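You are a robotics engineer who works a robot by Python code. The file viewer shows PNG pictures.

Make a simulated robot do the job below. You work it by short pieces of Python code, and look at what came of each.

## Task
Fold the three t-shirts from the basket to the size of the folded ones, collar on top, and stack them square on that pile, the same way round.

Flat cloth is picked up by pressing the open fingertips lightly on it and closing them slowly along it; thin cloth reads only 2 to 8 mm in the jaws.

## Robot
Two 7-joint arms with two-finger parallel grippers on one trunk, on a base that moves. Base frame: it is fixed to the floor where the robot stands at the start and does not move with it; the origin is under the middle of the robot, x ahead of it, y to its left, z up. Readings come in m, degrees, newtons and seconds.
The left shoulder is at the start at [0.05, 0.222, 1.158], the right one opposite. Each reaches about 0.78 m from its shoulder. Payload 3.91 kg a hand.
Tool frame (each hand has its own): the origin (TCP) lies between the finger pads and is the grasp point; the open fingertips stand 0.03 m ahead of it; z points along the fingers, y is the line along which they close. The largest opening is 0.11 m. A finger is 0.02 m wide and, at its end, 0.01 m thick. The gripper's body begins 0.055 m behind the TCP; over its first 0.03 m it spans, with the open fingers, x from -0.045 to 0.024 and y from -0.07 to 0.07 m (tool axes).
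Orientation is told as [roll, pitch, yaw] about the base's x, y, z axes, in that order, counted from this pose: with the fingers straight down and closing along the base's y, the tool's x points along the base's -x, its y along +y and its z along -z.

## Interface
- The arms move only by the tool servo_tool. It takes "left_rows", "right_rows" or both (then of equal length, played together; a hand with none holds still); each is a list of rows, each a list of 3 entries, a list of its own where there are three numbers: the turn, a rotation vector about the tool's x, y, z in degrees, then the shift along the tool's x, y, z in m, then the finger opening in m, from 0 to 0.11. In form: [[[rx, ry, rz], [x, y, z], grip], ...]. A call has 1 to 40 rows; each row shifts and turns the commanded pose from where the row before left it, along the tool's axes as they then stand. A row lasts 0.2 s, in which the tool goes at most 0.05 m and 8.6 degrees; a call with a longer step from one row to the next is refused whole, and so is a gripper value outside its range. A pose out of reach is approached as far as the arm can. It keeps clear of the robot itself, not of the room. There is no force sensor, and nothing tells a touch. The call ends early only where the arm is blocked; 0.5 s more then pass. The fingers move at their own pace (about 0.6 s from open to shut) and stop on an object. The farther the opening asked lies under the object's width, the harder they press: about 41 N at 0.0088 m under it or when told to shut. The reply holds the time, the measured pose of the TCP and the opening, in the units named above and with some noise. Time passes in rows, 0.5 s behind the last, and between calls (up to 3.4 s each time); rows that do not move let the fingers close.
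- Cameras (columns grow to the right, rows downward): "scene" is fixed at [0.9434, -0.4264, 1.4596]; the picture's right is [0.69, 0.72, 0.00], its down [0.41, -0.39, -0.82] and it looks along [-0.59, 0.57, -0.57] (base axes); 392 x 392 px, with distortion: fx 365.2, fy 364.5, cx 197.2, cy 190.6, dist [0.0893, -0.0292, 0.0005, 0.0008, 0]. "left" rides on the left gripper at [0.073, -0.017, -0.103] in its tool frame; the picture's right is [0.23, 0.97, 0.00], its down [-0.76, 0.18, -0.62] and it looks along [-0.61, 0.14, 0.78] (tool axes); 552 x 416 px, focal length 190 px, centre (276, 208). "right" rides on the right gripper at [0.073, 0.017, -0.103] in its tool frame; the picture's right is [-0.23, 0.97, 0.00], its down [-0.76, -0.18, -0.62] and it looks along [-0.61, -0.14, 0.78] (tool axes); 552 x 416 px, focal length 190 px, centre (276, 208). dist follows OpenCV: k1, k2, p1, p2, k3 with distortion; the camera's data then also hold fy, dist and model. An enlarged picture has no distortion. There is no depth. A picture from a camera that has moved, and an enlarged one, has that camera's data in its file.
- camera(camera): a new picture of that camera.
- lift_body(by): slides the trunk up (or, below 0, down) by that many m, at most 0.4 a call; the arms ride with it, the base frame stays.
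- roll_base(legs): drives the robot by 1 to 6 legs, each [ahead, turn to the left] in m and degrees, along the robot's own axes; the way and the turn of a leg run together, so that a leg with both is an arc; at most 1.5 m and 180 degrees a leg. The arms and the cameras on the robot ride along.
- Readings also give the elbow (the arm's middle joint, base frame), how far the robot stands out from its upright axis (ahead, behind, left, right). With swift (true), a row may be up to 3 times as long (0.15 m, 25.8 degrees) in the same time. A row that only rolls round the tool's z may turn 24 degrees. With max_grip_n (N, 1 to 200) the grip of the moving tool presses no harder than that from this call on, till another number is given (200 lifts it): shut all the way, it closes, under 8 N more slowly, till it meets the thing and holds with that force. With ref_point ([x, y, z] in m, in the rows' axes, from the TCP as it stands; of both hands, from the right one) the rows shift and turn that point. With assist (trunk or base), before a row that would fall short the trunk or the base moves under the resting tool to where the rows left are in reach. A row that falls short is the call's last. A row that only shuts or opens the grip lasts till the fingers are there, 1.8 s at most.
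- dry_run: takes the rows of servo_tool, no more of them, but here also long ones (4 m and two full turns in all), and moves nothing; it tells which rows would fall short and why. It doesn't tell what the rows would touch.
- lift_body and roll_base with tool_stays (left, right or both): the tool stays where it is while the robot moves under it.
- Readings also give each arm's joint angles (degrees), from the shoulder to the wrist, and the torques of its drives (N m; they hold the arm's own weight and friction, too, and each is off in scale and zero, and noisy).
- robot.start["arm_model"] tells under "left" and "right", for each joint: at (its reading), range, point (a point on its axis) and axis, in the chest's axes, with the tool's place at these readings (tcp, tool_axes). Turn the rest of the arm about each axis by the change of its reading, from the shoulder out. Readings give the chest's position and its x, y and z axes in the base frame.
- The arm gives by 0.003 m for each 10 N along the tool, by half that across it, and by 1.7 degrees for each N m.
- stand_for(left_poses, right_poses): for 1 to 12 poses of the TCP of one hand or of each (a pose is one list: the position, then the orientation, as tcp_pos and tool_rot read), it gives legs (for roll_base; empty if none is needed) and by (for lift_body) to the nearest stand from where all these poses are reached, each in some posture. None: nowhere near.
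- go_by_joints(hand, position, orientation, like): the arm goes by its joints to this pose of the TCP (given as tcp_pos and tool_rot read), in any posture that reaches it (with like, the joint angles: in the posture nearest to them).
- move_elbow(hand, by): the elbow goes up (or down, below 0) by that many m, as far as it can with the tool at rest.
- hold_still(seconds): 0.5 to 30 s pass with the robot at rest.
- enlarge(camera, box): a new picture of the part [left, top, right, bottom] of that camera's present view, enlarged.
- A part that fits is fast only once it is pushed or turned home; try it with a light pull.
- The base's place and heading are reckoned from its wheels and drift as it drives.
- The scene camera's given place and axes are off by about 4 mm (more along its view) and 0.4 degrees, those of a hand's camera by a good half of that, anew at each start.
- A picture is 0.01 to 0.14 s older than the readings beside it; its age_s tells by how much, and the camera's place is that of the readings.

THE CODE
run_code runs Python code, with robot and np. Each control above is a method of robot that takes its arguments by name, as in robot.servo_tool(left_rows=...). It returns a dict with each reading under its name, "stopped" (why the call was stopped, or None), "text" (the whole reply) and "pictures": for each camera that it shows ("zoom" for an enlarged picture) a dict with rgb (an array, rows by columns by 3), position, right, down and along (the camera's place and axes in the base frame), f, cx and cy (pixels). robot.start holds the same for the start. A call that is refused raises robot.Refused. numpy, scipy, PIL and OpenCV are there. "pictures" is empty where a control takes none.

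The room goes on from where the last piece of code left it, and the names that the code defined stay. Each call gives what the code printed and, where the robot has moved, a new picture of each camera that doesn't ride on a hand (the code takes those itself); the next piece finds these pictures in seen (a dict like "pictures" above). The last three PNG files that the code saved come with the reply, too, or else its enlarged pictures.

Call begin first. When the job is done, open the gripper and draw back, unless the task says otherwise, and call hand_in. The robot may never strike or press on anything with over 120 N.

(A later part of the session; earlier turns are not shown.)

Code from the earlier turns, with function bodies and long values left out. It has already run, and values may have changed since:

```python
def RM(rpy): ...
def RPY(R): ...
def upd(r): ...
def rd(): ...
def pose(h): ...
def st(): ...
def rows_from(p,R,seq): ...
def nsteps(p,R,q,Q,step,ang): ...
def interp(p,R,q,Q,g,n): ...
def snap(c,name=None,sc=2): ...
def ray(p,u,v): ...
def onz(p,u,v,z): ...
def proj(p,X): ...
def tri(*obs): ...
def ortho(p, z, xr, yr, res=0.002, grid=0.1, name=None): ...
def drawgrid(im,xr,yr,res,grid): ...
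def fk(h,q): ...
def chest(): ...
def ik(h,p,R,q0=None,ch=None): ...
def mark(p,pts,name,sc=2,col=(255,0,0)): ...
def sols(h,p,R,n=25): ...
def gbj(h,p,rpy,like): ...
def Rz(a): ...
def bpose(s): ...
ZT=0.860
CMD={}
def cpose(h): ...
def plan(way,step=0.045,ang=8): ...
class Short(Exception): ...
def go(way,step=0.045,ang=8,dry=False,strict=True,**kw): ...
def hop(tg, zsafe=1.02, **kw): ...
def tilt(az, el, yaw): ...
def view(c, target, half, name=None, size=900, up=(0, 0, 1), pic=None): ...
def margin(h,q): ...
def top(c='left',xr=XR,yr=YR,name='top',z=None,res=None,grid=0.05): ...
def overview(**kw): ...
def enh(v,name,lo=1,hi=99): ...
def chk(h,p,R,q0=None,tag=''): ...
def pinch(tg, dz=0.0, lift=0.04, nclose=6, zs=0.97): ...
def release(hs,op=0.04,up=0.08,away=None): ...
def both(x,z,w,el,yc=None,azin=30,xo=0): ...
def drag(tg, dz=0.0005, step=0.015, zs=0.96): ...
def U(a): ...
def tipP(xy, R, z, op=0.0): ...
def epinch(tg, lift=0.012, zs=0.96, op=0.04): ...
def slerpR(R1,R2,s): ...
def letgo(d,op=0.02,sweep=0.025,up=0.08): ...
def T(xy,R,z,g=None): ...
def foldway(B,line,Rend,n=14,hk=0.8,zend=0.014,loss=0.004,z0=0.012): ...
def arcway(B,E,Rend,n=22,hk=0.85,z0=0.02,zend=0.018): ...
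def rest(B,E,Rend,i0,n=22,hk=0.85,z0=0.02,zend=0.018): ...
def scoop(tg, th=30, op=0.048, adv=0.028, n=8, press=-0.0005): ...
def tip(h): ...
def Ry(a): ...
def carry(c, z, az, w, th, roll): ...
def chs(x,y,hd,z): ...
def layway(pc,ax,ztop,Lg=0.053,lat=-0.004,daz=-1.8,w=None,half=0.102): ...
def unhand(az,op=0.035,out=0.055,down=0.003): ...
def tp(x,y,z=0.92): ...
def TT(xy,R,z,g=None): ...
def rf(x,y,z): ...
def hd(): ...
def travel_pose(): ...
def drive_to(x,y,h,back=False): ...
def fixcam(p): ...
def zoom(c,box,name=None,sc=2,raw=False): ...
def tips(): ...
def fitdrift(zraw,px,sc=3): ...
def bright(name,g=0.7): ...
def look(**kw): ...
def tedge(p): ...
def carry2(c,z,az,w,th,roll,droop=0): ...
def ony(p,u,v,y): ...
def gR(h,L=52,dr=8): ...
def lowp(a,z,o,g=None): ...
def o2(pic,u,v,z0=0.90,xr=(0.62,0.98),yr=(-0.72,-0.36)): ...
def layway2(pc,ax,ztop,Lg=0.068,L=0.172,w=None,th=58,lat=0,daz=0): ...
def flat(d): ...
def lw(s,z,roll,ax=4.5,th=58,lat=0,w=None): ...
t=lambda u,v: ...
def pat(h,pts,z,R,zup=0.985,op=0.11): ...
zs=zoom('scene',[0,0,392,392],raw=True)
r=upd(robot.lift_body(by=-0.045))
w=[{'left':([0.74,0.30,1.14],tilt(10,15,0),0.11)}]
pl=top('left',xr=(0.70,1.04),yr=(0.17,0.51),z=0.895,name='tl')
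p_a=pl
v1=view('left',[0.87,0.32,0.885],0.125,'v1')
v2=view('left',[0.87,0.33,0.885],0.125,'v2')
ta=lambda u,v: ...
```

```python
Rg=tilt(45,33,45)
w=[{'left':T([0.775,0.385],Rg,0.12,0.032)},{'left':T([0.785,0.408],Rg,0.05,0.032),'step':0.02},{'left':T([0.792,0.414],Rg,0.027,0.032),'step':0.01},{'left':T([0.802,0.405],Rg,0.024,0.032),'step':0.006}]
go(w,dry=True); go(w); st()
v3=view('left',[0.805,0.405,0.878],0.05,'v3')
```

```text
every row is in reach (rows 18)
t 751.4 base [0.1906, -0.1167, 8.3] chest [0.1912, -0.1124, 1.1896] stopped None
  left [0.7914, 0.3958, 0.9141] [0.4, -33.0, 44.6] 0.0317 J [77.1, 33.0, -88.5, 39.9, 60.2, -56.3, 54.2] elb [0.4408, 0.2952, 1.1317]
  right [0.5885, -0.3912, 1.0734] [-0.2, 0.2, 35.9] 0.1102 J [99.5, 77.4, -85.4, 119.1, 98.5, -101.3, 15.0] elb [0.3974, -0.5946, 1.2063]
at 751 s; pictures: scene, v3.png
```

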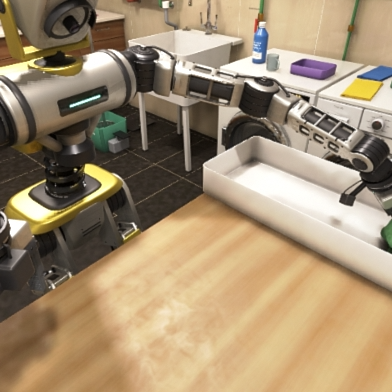

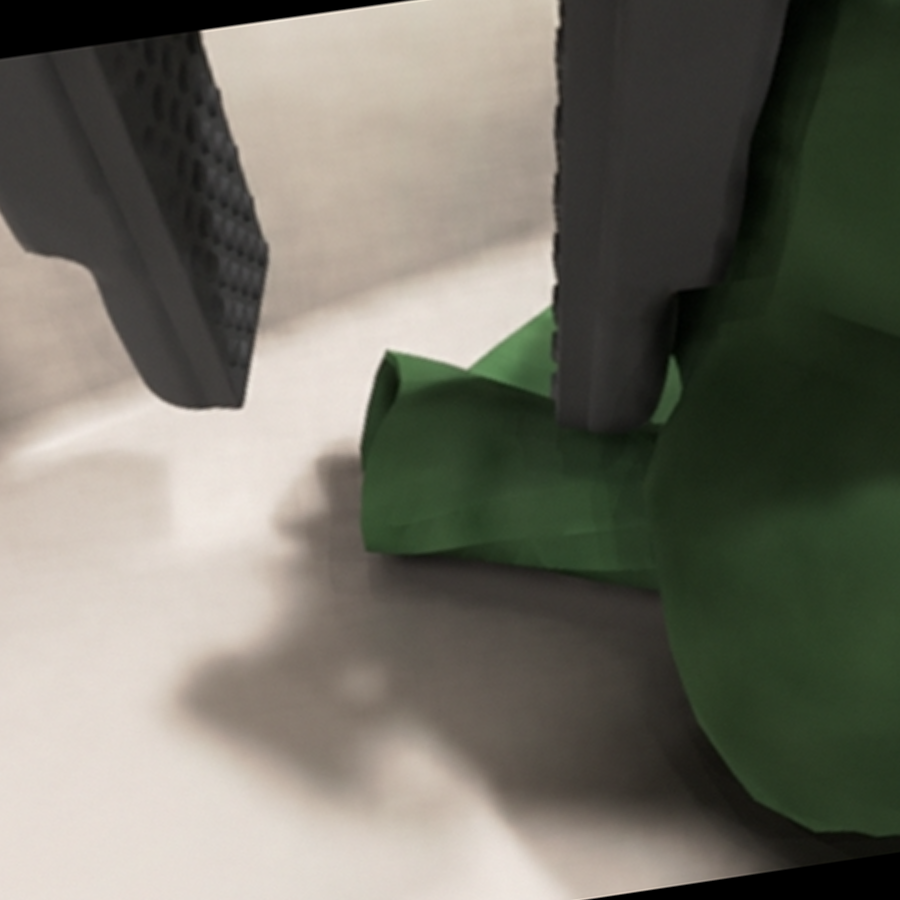

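```python
go([{'left':T([0.807,0.407],Rg,0.0075,0.032),'step':0.006},{'left':(None,),'n':1},{'left':T([0.811,0.403],Rg,0.0075,0.0),'n':6,'slowgrip':1},{'left':(None,),'n':2},{'left':T([0.80,0.40],Rg,0.04),'step':0.012}]); st()
v3=view('left',[0.805,0.40,0.895],0.06,'v3')
```

```text
t 756.0 base [0.1906, -0.1167, 8.3] chest [0.1905, -0.112, 1.1985] stopped None
  left [0.7901, 0.3903, 0.9314] [0.3, -33.5, 44.7] 0.0018 J [77.7, 34.8, -87.7, 44.3, 58.2, -58.2, 56.6] elb [0.4338, 0.3028, 1.1435]
  right [0.5886, -0.3912, 1.0734] [-0.2, 0.2, 35.9] 0.1102 J [98.6, 77.7, -85.9, 119.5, 97.7, -100.2, 14.9] elb [0.3952, -0.5987, 1.2127]
at 756 s; pictures: scene, v3.png
```

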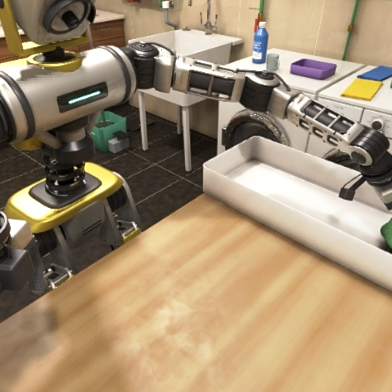

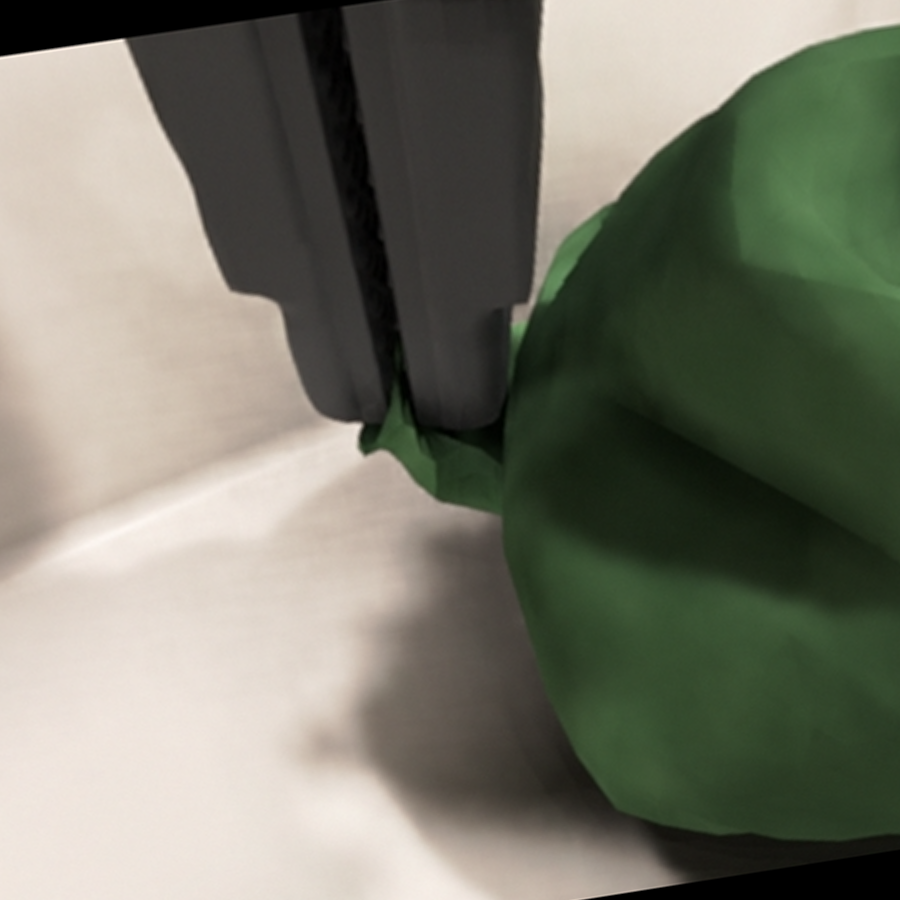

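```python
w=[{'left':([0.76,0.36,1.04],tilt(30,38,25)),'step':0.02},{'left':([0.70,0.33,1.22],tilt(-5,50,-20)),'step':0.025},{'left':([0.67,0.31,1.44],tilt(-40,70,-60)),'step':0.03}]
go(w,dry=True); go(w); st()
c=view('scene',[0.68,0.29,1.15],0.33,'sc')
```

```text
every row is in reach (rows 22)
t 761.0 base [0.1906, -0.1167, 8.3] chest [0.1901, -0.1114, 1.1961] stopped None
  left [0.6711, 0.3111, 1.4402] [42.6, -62.2, -86.1] 0.0017 J [116.1, 50.5, -59.2, 49.6, 116.6, -84.9, -52.7] elb [0.3551, 0.3567, 1.2938]
  right [0.5886, -0.3912, 1.0734] [-0.2, 0.2, 35.9] 0.1102 J [98.7, 77.6, -85.8, 119.5, 97.8, -100.3, 14.9] elb [0.395, -0.592, 1.2109]
at 761 s; pictures: scene, sc.png
```

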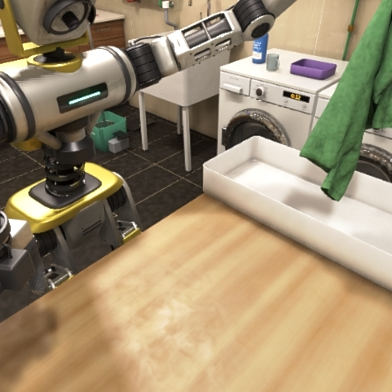

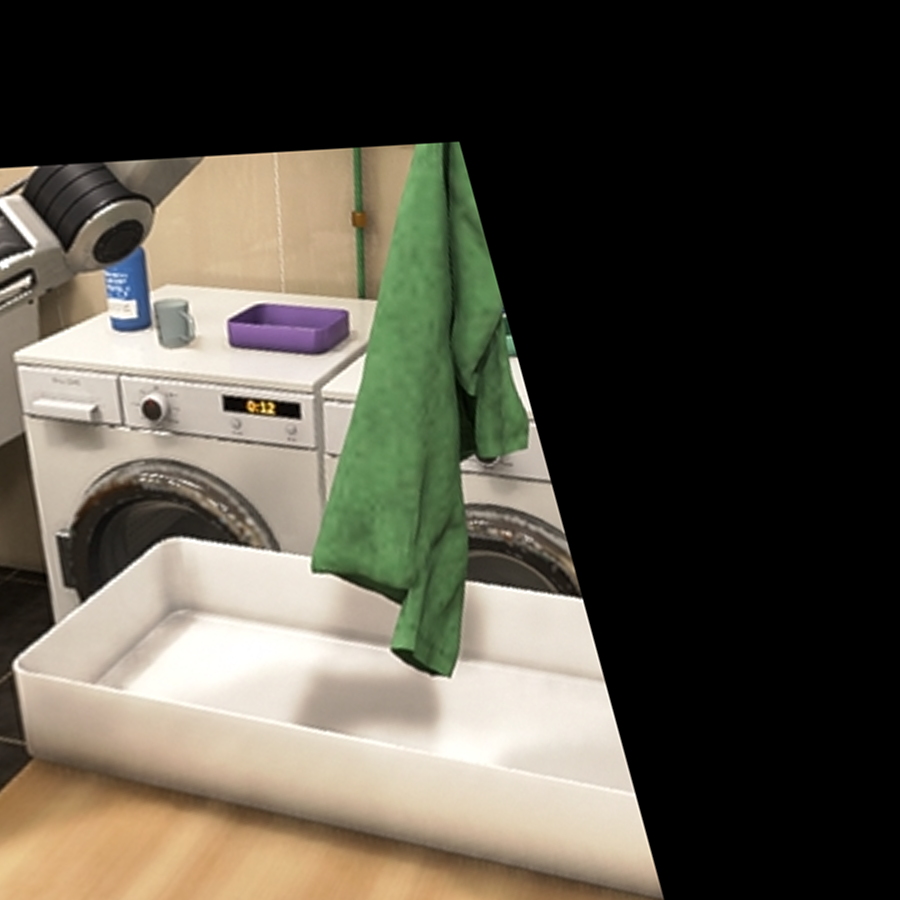

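```python
w=[{'left':([0.66,0.29,1.50],tilt(-45,75,-65)),'step':0.025},{'left':([0.64,-0.02,1.49],tilt(-50,72,-70)),'step':0.025}]
go(w,dry=True); go(w)
r=upd(robot.roll_base(legs=[[0,-5]])); CMD.clear()
go({'right':([0.50,-0.42,1.16],tilt(65,62,-25),0.11)}); st()
c=view('scene',[0.64,-0.07,1.18],0.33,'sc'); v=view('right',[0.64,-0.07,1.21],0.33,'vr')
```

```text
every row is in reach (rows 16)
t 773.3 base [0.1941, -0.1137, 3.4] chest [0.191, -0.1108, 1.1956] stopped None
  left [0.6484, -0.0596, 1.489] [46.6, -63.2, -104.8] 0.0017 J [122.7, 31.5, -65.2, 80.3, 109.4, -61.3, -13.1] elb [0.4371, 0.2649, 1.3465]
  right [0.5014, -0.4194, 1.1635] [61.7, 0.1, -24.7] 0.1102 J [101.8, 116.4, -85.5, 125.4, 144.1, -67.0, 33.7] elb [0.158, -0.6113, 1.1732]
at 774 s; pictures: scene, sc.png, vr.png
```

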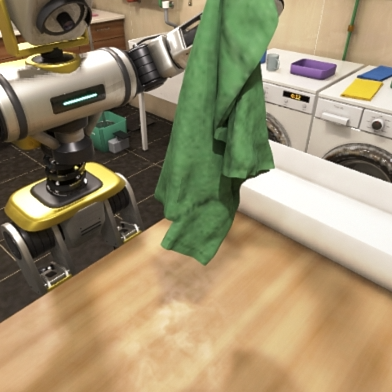

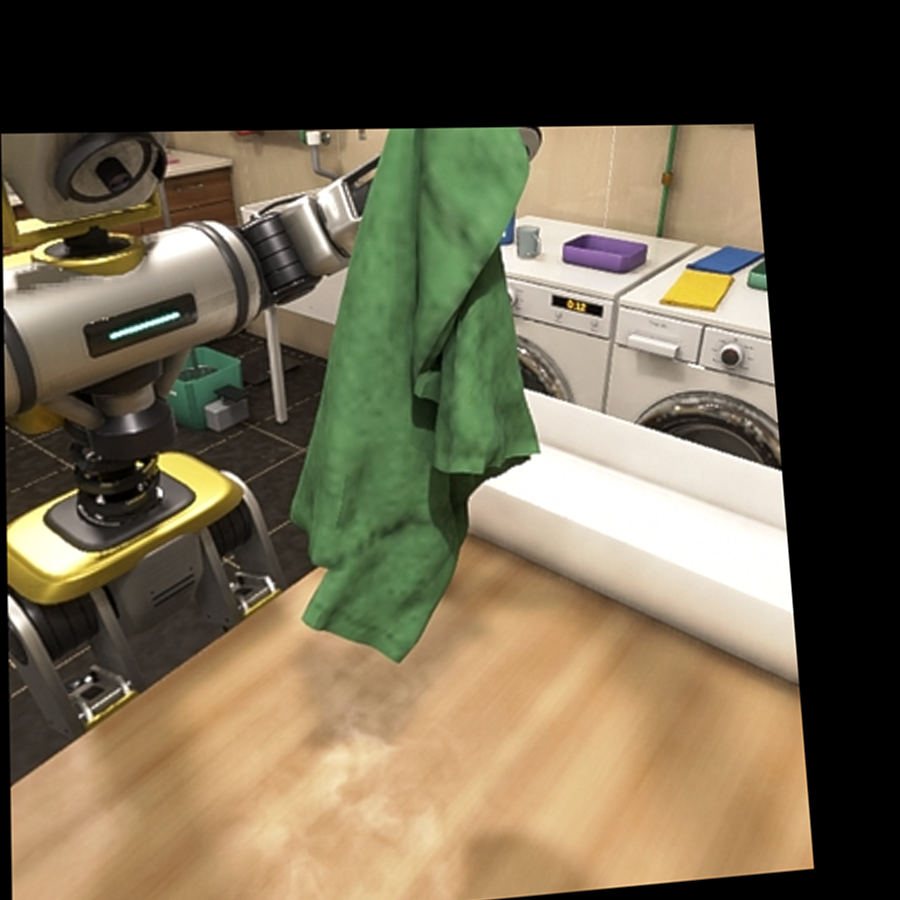

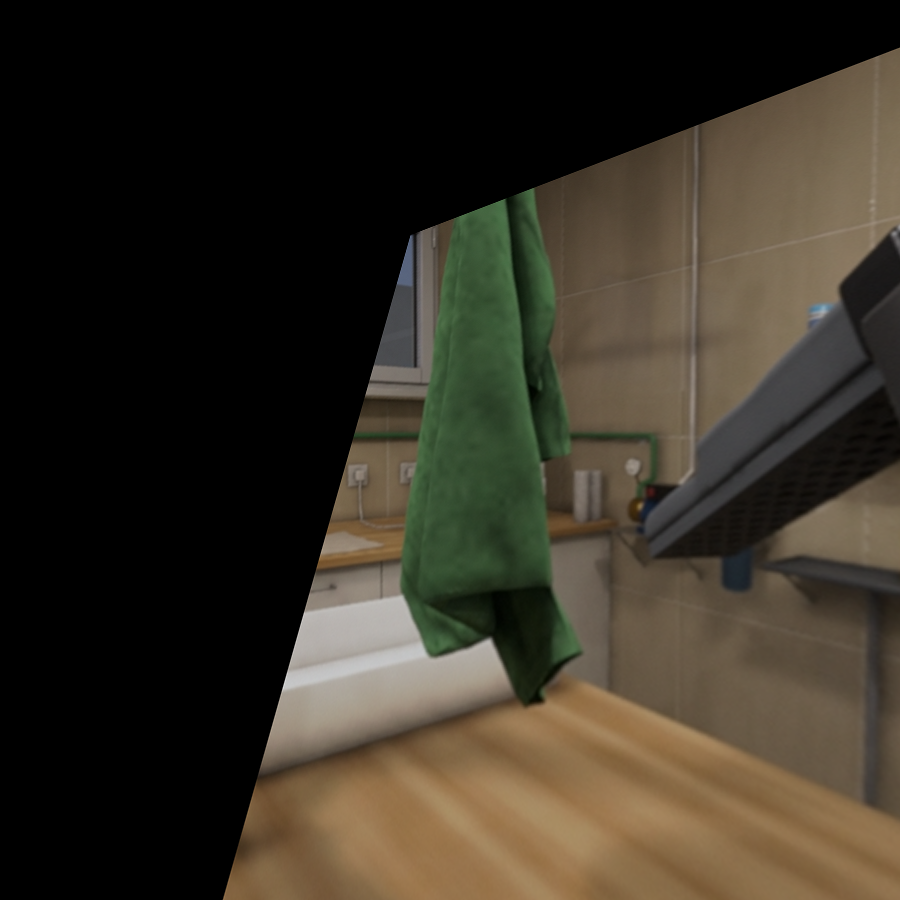

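```python
go({'right':([0.48,-0.50,1.12],[0,0,30],0.11)})
w=[{'left':([0.74,-0.24,1.43],tilt(-50,70,-70)),'step':0.03},{'left':([0.745,-0.245,1.30],tilt(-50,62,-70)),'step':0.03},{'left':([0.62,-0.09,1.08],tilt(-50,40,-70)),'step':0.03},{'left':([0.50,0.055,0.915],tilt(-50,20,-70)),'step':0.03}]
go(w,dry=True); go(w); st()
c=view('scene',[0.62,-0.1,0.88],0.28,'sc')
```

```text
every row is in reach (rows 32)
t 786.3 base [0.1941, -0.1137, 3.4] chest [0.1904, -0.1123, 1.1938] stopped None
  left [0.4999, 0.0575, 0.914] [7.1, -18.4, -71.2] 0.0017 J [95.1, 57.8, -121.8, 136.9, 59.4, -52.7, 14.3] elb [0.3869, 0.3654, 1.1978]
  right [0.4796, -0.5009, 1.1185] [0.1, -0.3, 29.6] 0.1102 J [95.9, 98.3, -69.8, 125.2, 105.1, -111.2, 3.2] elb [0.2421, -0.6322, 1.1991]
at 786 s; pictures: scene, sc.png
```

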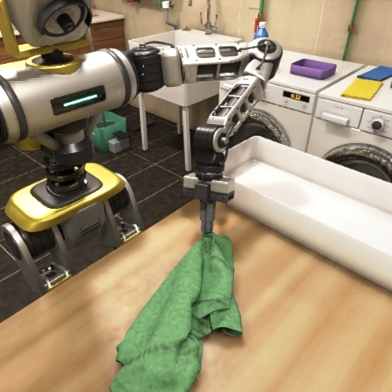

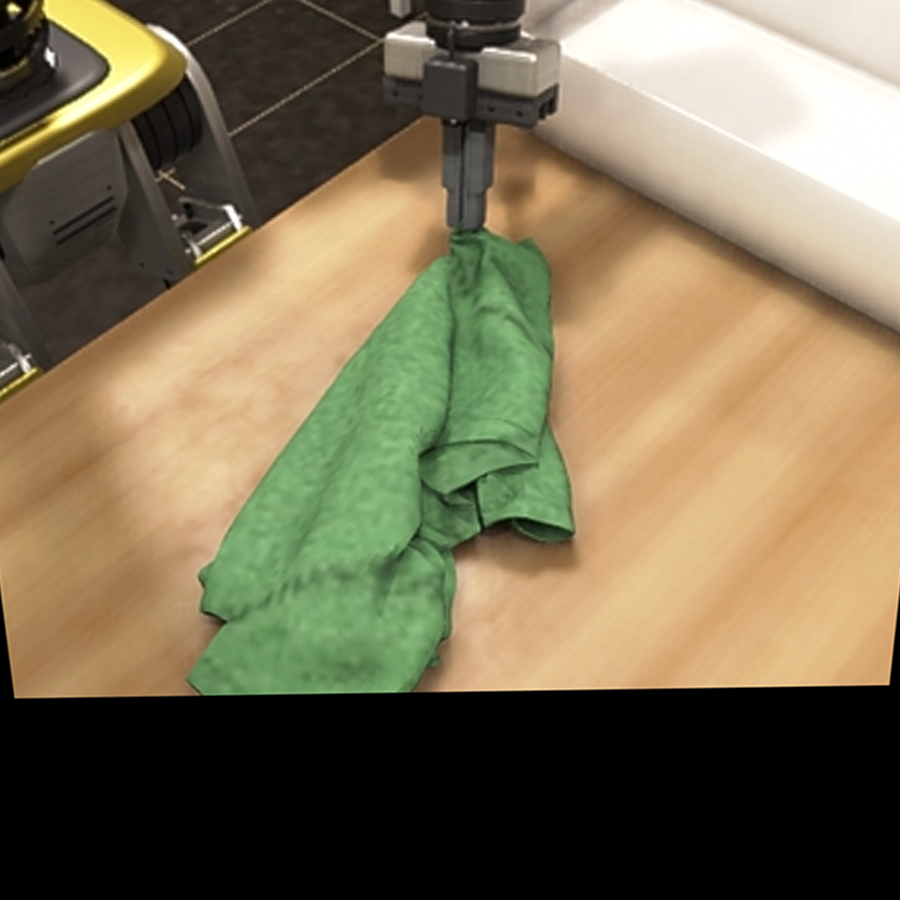

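```python
release(['left'],op=0.04,up=0.10)
PARKR=([0.52,-0.50,1.12],[0,0,30],0.11)
p=look()
```

```text
at 791 s; pictures: scene, top.png
```

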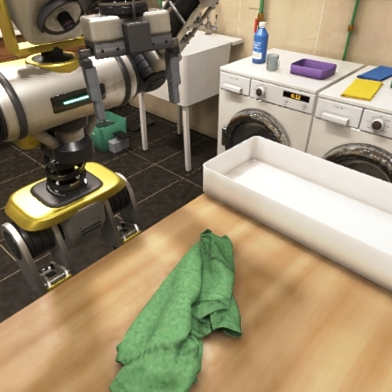

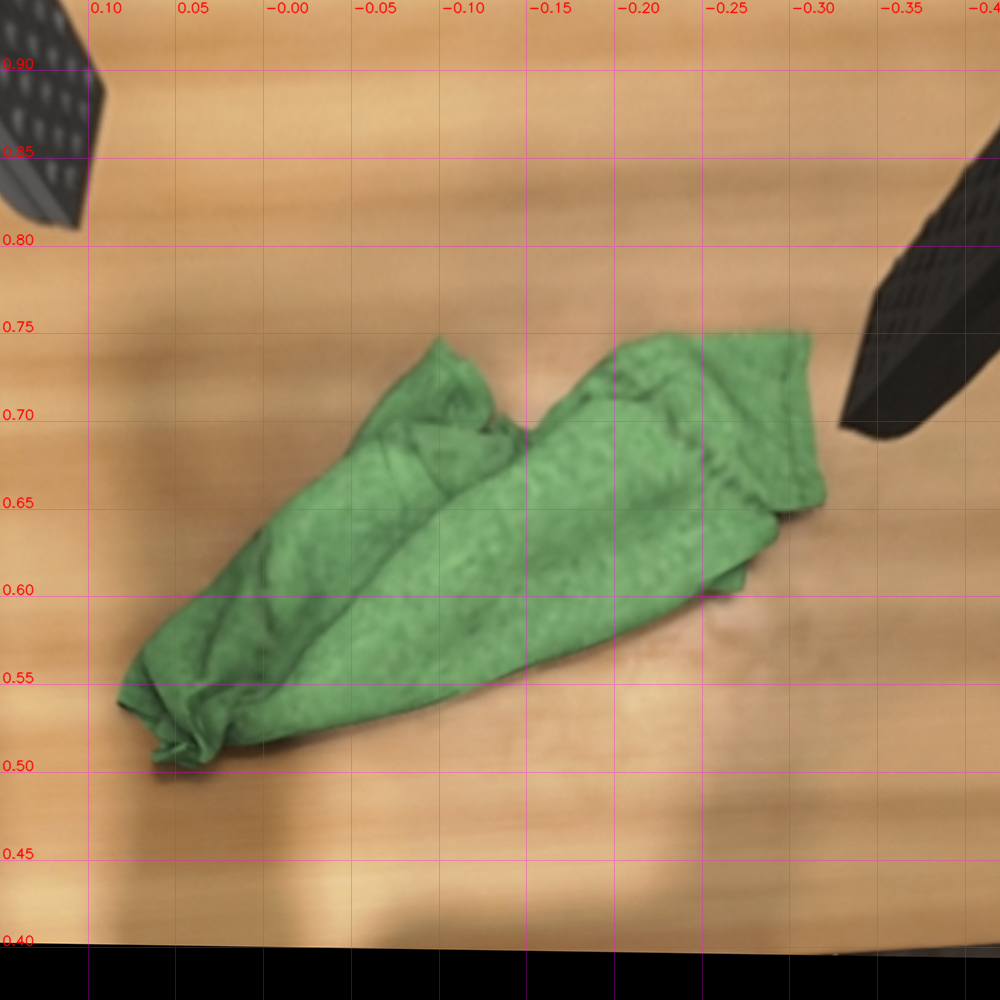

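```python
hop({'left':([0.62,-0.19,1.06],tilt(0,5,-10),0.11)},zsafe=1.05)
p1=top('left',xr=(0.54,0.80),yr=(-0.35,-0.09),name='t1')
c=view('scene',[0.69,-0.2,0.87],0.13,'sc')
hop({'left':([0.52,0.02,1.12],[0,0,-20],0.11)},zsafe=1.05)
hop({'right':([0.60,-0.38,0.98],tilt(60,45,-25),0.11)},zsafe=1.05)
v=view('right',[0.67,-0.25,0.87],0.11,'vr')
```

```text
at 798 s; pictures: scene, t1.png, sc.png, vr.png
```

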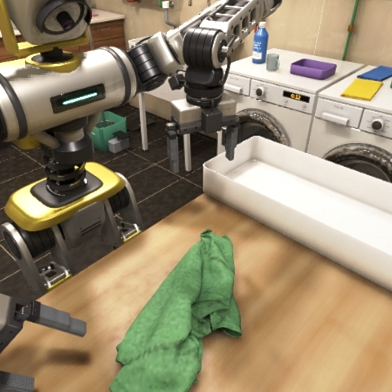

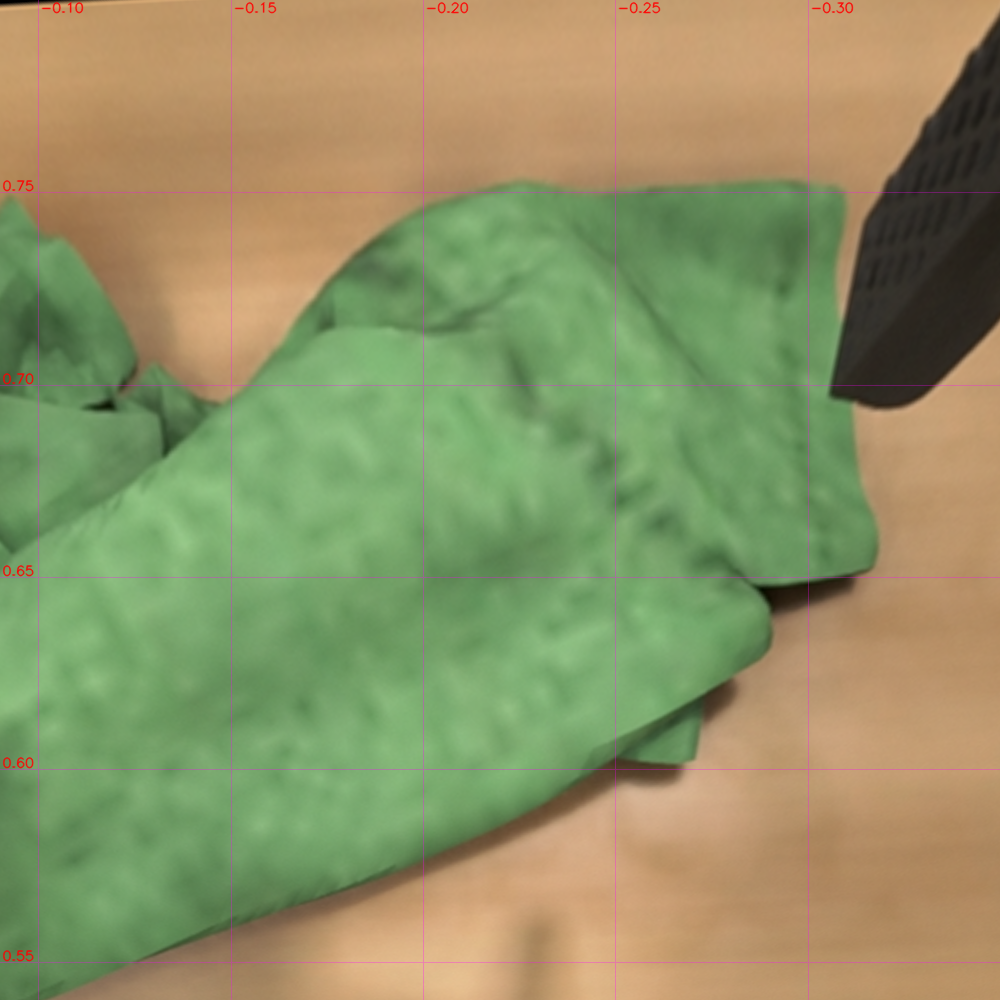

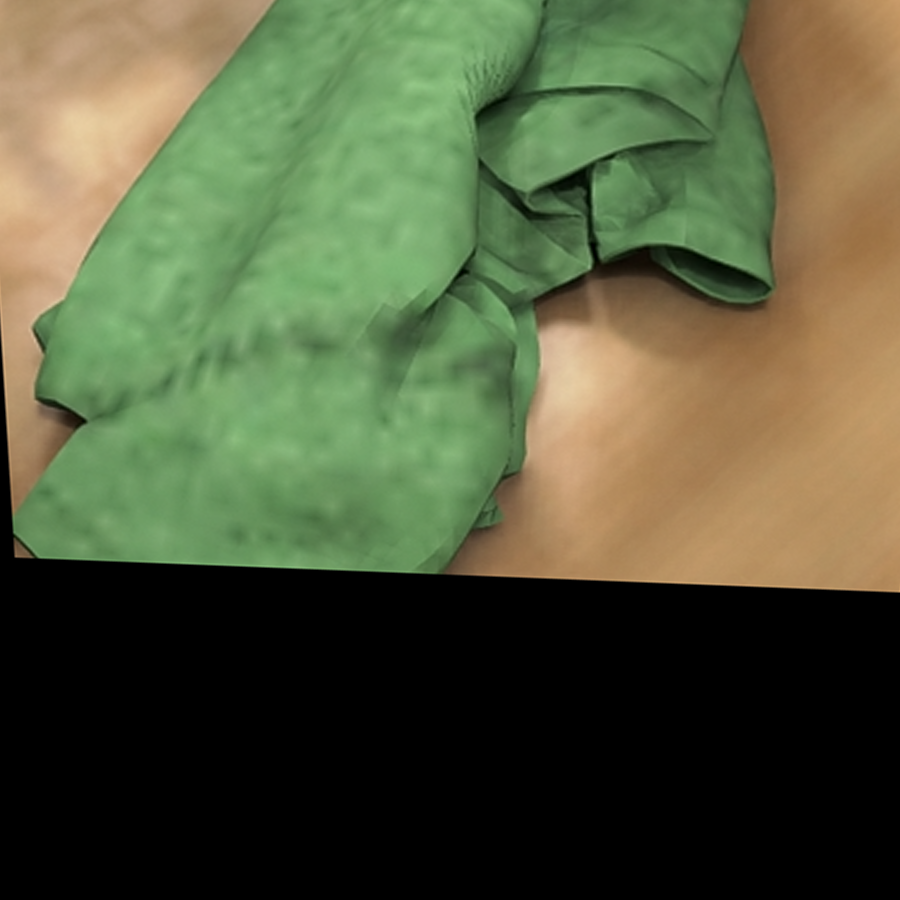

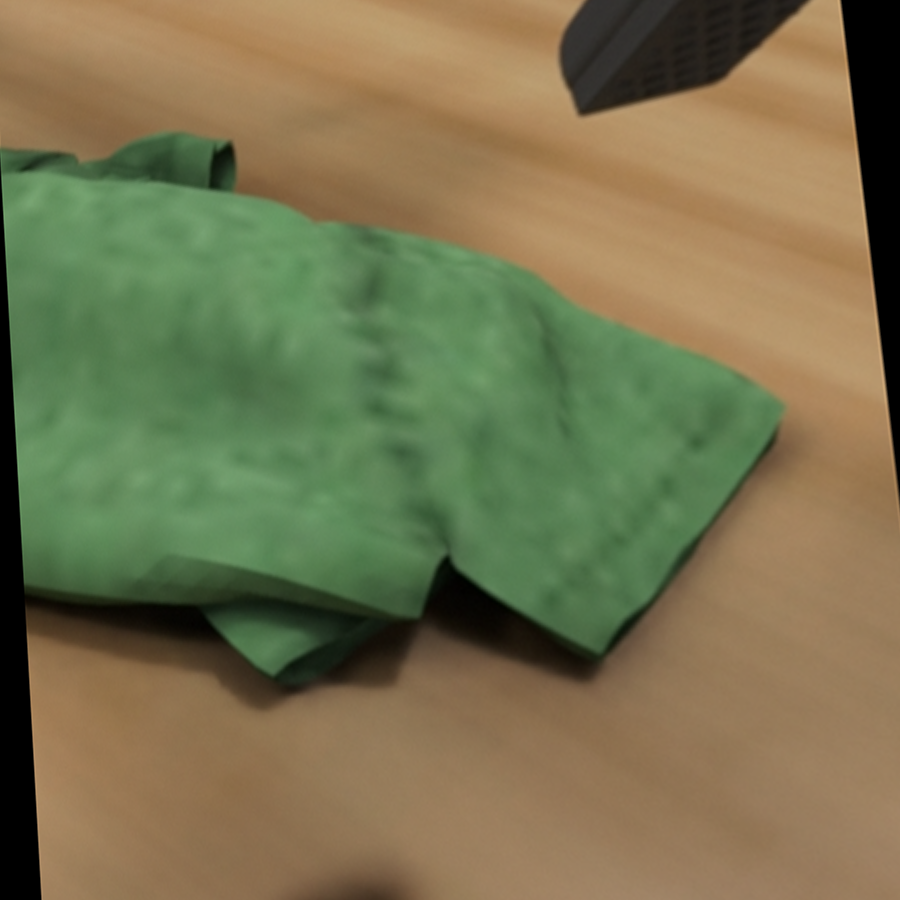

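```python
hop({'right':PARKR},zsafe=1.05)
hop({'left':([0.66,-0.06,1.02],tilt(-60,12,-80),0.11)},zsafe=1.05)
p2=top('left',xr=(0.58,0.80),yr=(-0.22,0.0),name='t1',z=ZT+0.015)
go({'left':([0.71,-0.10,1.03],tilt(0,0,-150),0.11)}); st()
v=view('left',[0.69,-0.125,0.875],0.10,'vl')
```

```text
t 805.2 base [0.1941, -0.1137, 3.4] chest [0.1904, -0.1125, 1.2018] stopped None
  left [0.7074, -0.0997, 1.0306] [-0.1, 0.0, -149.9] 0.1098 J [99.2, 2.0, -102.3, 60.8, 104.0, -84.4, -96.1] elb [0.5242, 0.1223, 1.2436]
  right [0.5188, -0.5001, 1.1195] [-0.1, -0.2, 29.9] 0.1102 J [89.4, 91.7, -66.8, 119.1, 101.3, -109.5, 2.7] elb [0.2796, -0.629, 1.2094]
at 805 s; pictures: scene, t1.png, vl.png
```

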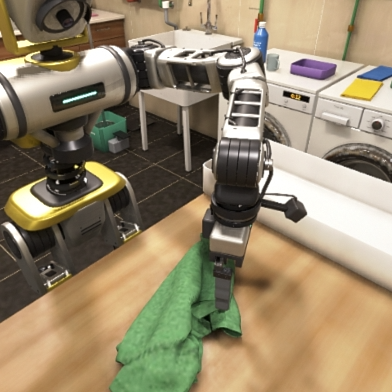

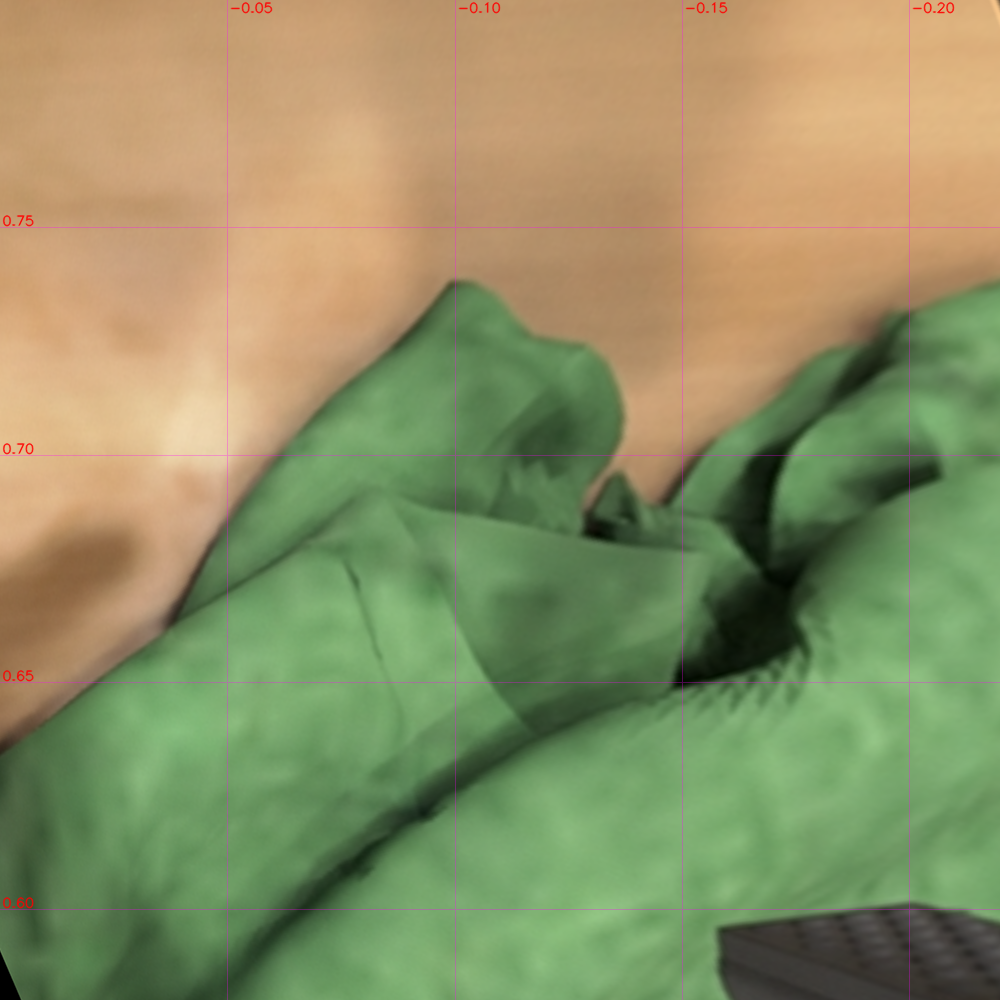

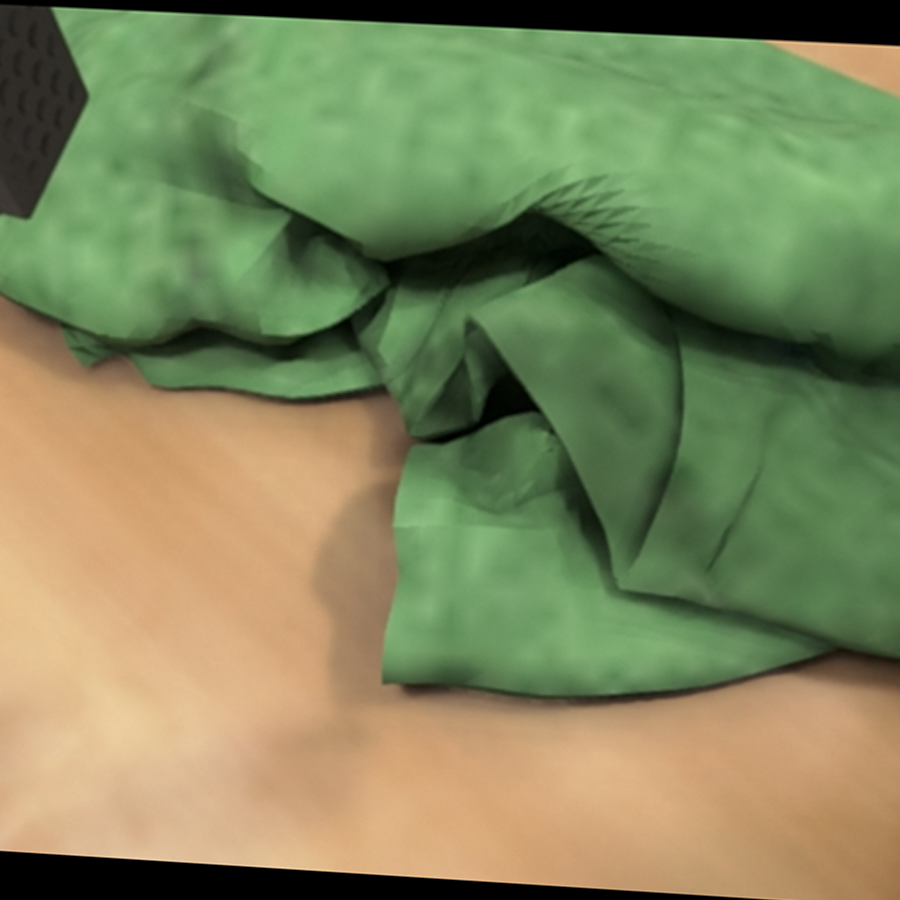

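```python
v_far=v
go([{'left':([0.64,-0.02,1.05],tilt(0,0,-80),0.11)},{'left':([0.56,0.0,1.04],tilt(0,0,-50),0.11)}])
p3=top('left',xr=(0.48,0.72),yr=(-0.13,0.11),name='t1',z=ZT+0.012)
c=view('scene',[0.58,0.02,0.87],0.11,'sc')
for n,(u,v_) in dict(junc=(385,275),seam=(290,220),top1=(330,320),top2=(250,335),top3=(110,335)).items(): print(n,onz(v_far,u,v_,0.885).round(3))
```

```text
junc [ 0.674 -0.162  0.885]
seam [ 0.68  -0.188  0.885]
top1 [ 0.691 -0.162  0.885]
top2 [ 0.706 -0.171  0.885]
top3 [ 0.728 -0.193  0.885]
at 808 s; pictures: scene, t1.png, sc.png
```

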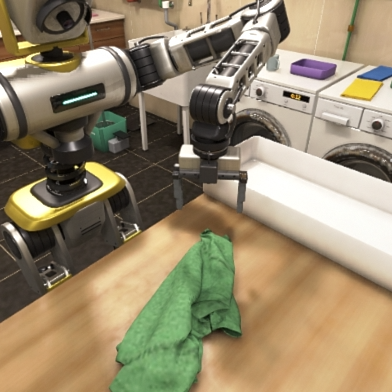

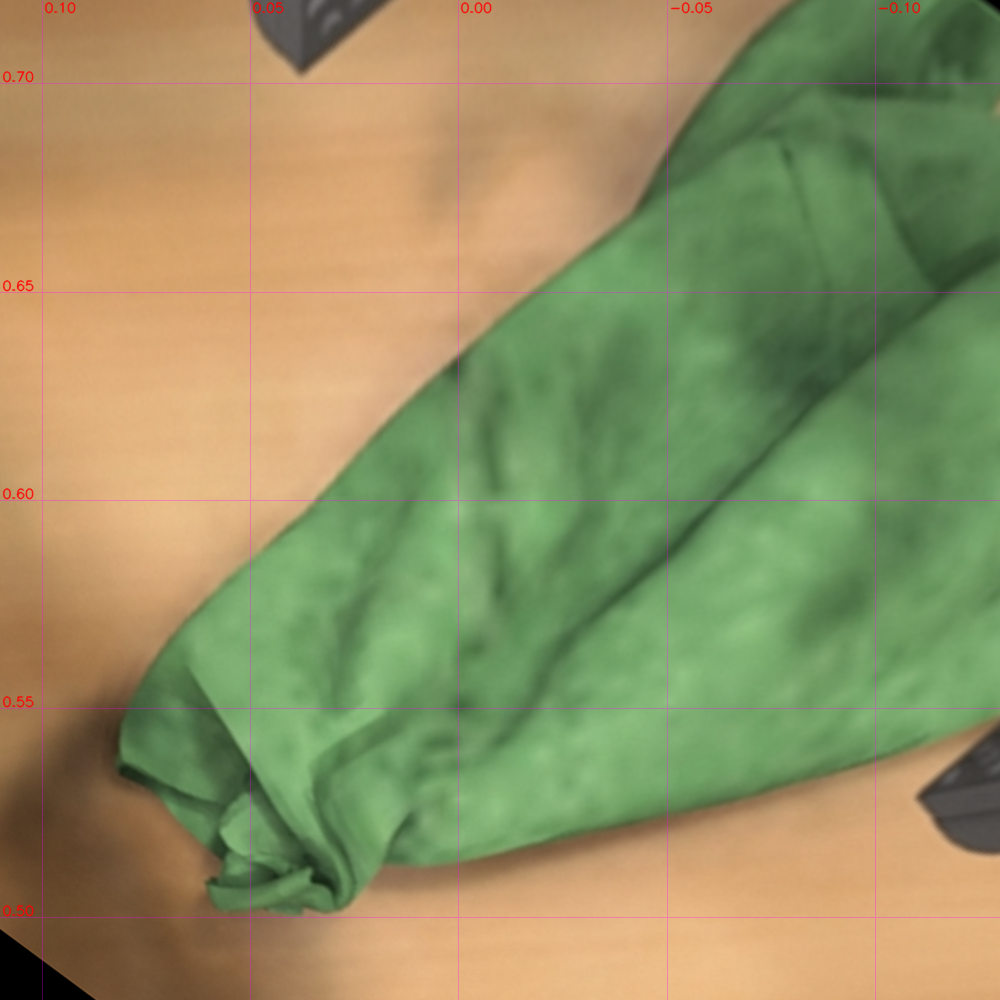

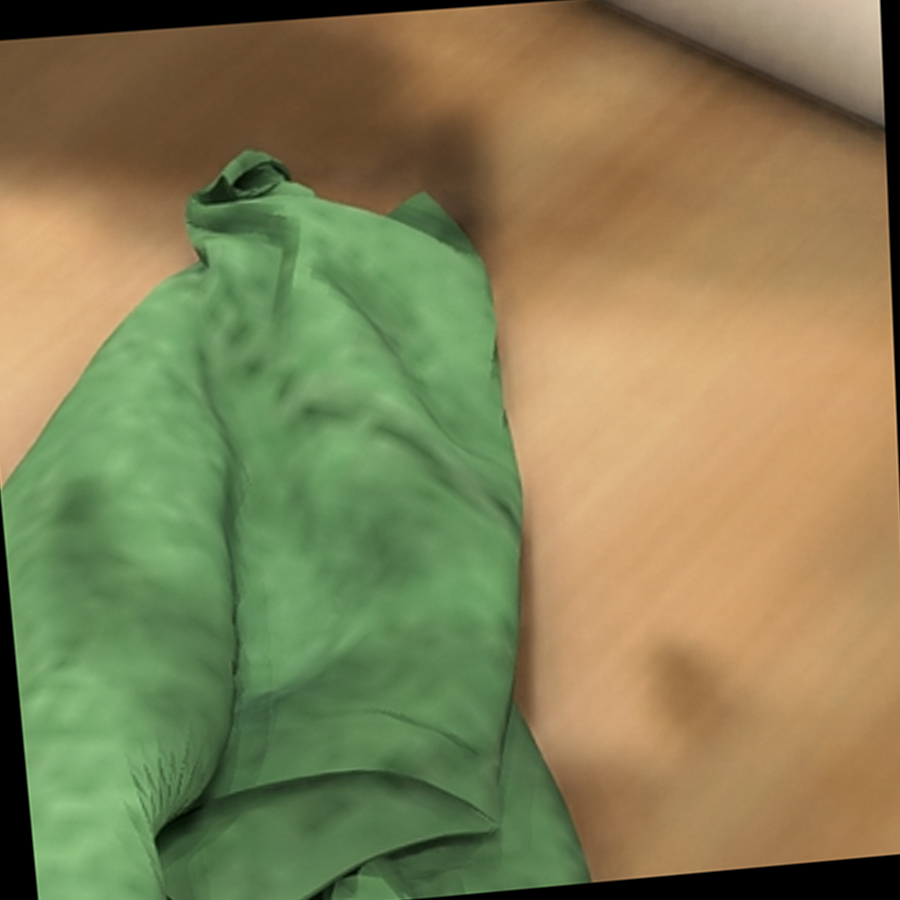

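```python
q1=lambda u,v:o2(p1,u,v,ZT+0.005,xr=(0.54,0.80),yr=(-0.35,-0.09))
q2=lambda u,v:o2(p2,u,v,ZT+0.015,xr=(0.58,0.80),yr=(-0.22,0.0))
print(tri(q1(388,270),(v_far,197,272)), tri(q1(388,270),q2(945,375),(v_far,197,272)))
print('crease',tri(q1(505,335),q2(940,470),(v_far,225,130)))
print('left junction',tri(o2(p3,458,370,ZT+0.012,xr=(0.48,0.72),yr=(-0.13,0.11)),(c,510,515)))
print('collar pt',tri(q2(385,497),(v_far,622,588),(c,497,828)))
hop({'left':([0.56,0.06,1.08],[0,0,-50],0.11)},zsafe=1.05)
hop({'right':([0.70,-0.20,1.0],tilt(0,0,125),0.11)},zsafe=1.05)
vj=view('right',[0.72,-0.19,0.88],0.08,'vr')
```

```text
(array([ 0.7078, -0.189 ,  0.8948]), [4.0, 13.7]) (array([ 0.7084, -0.1887,  0.8945]), [4.0, 1.2, 14.1])
crease (array([ 0.6892, -0.2094,  0.8908]), [16.5, 16.1, 50.1])
left junction (array([0.6294, 0.0018, 0.8775]), [1.5, 5.3])
collar pt (array([ 0.6883, -0.0771,  0.886 ]), [4.0, 8.8, 6.8])
at 813 s; pictures: scene, vr.png
```

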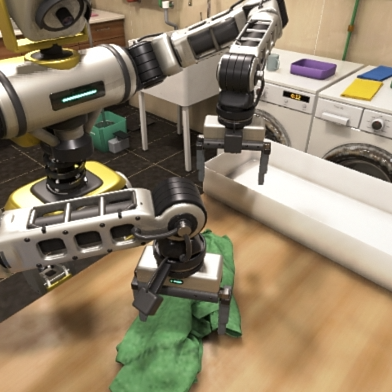

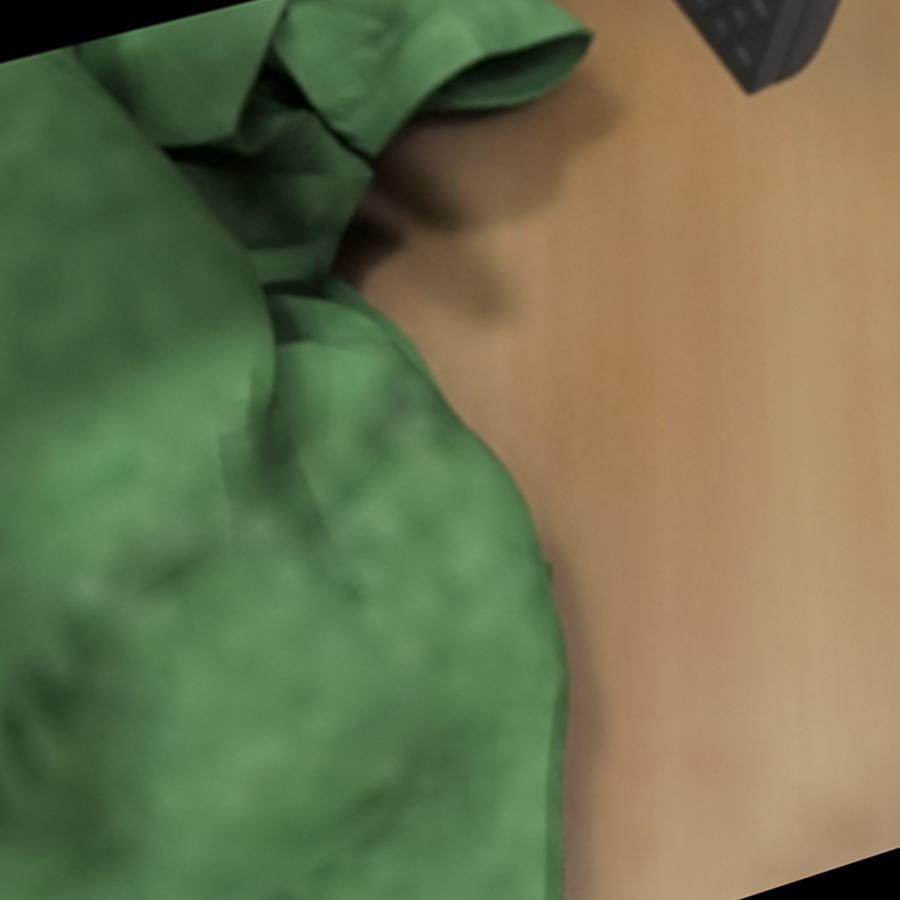

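```python
B=epinch({'left':((0.632,0.002),-139,RM([0,0,-49]),0.019,0.004),'right':((0.721,-0.180),-138,RM([0,0,132]),0.022,0.014)},lift=0.045,zs=0.99)
st()
c=view('scene',[0.66,-0.08,0.89],0.17,'sc')
a=view('left',tip('left')-[0,0,0.015],0.06,'vl'); b=view('right',tip('right')-[0,0,0.015],0.06,'vr')
```

```text
{'left': 0.0026, 'right': 0.0022}
t 818.2 base [0.1941, -0.1137, 3.4] chest [0.1905, -0.1124, 1.2042] stopped None
  left [0.6202, -0.0076, 0.9393] [0.1, 0.0, -49.2] 0.0026 J [99.7, 23.3, -116.9, 97.4, 96.5, -66.3, 18.5] elb [0.499, 0.2271, 1.2448]
  right [0.7065, -0.1915, 0.9499] [-0.2, -0.1, 131.8] 0.0022 J [77.3, 24.2, -82.6, 78.1, 78.3, -89.5, -75.5] elb [0.5335, -0.4191, 1.146]
at 819 s; pictures: scene, sc.png, vl.png, vr.png
```

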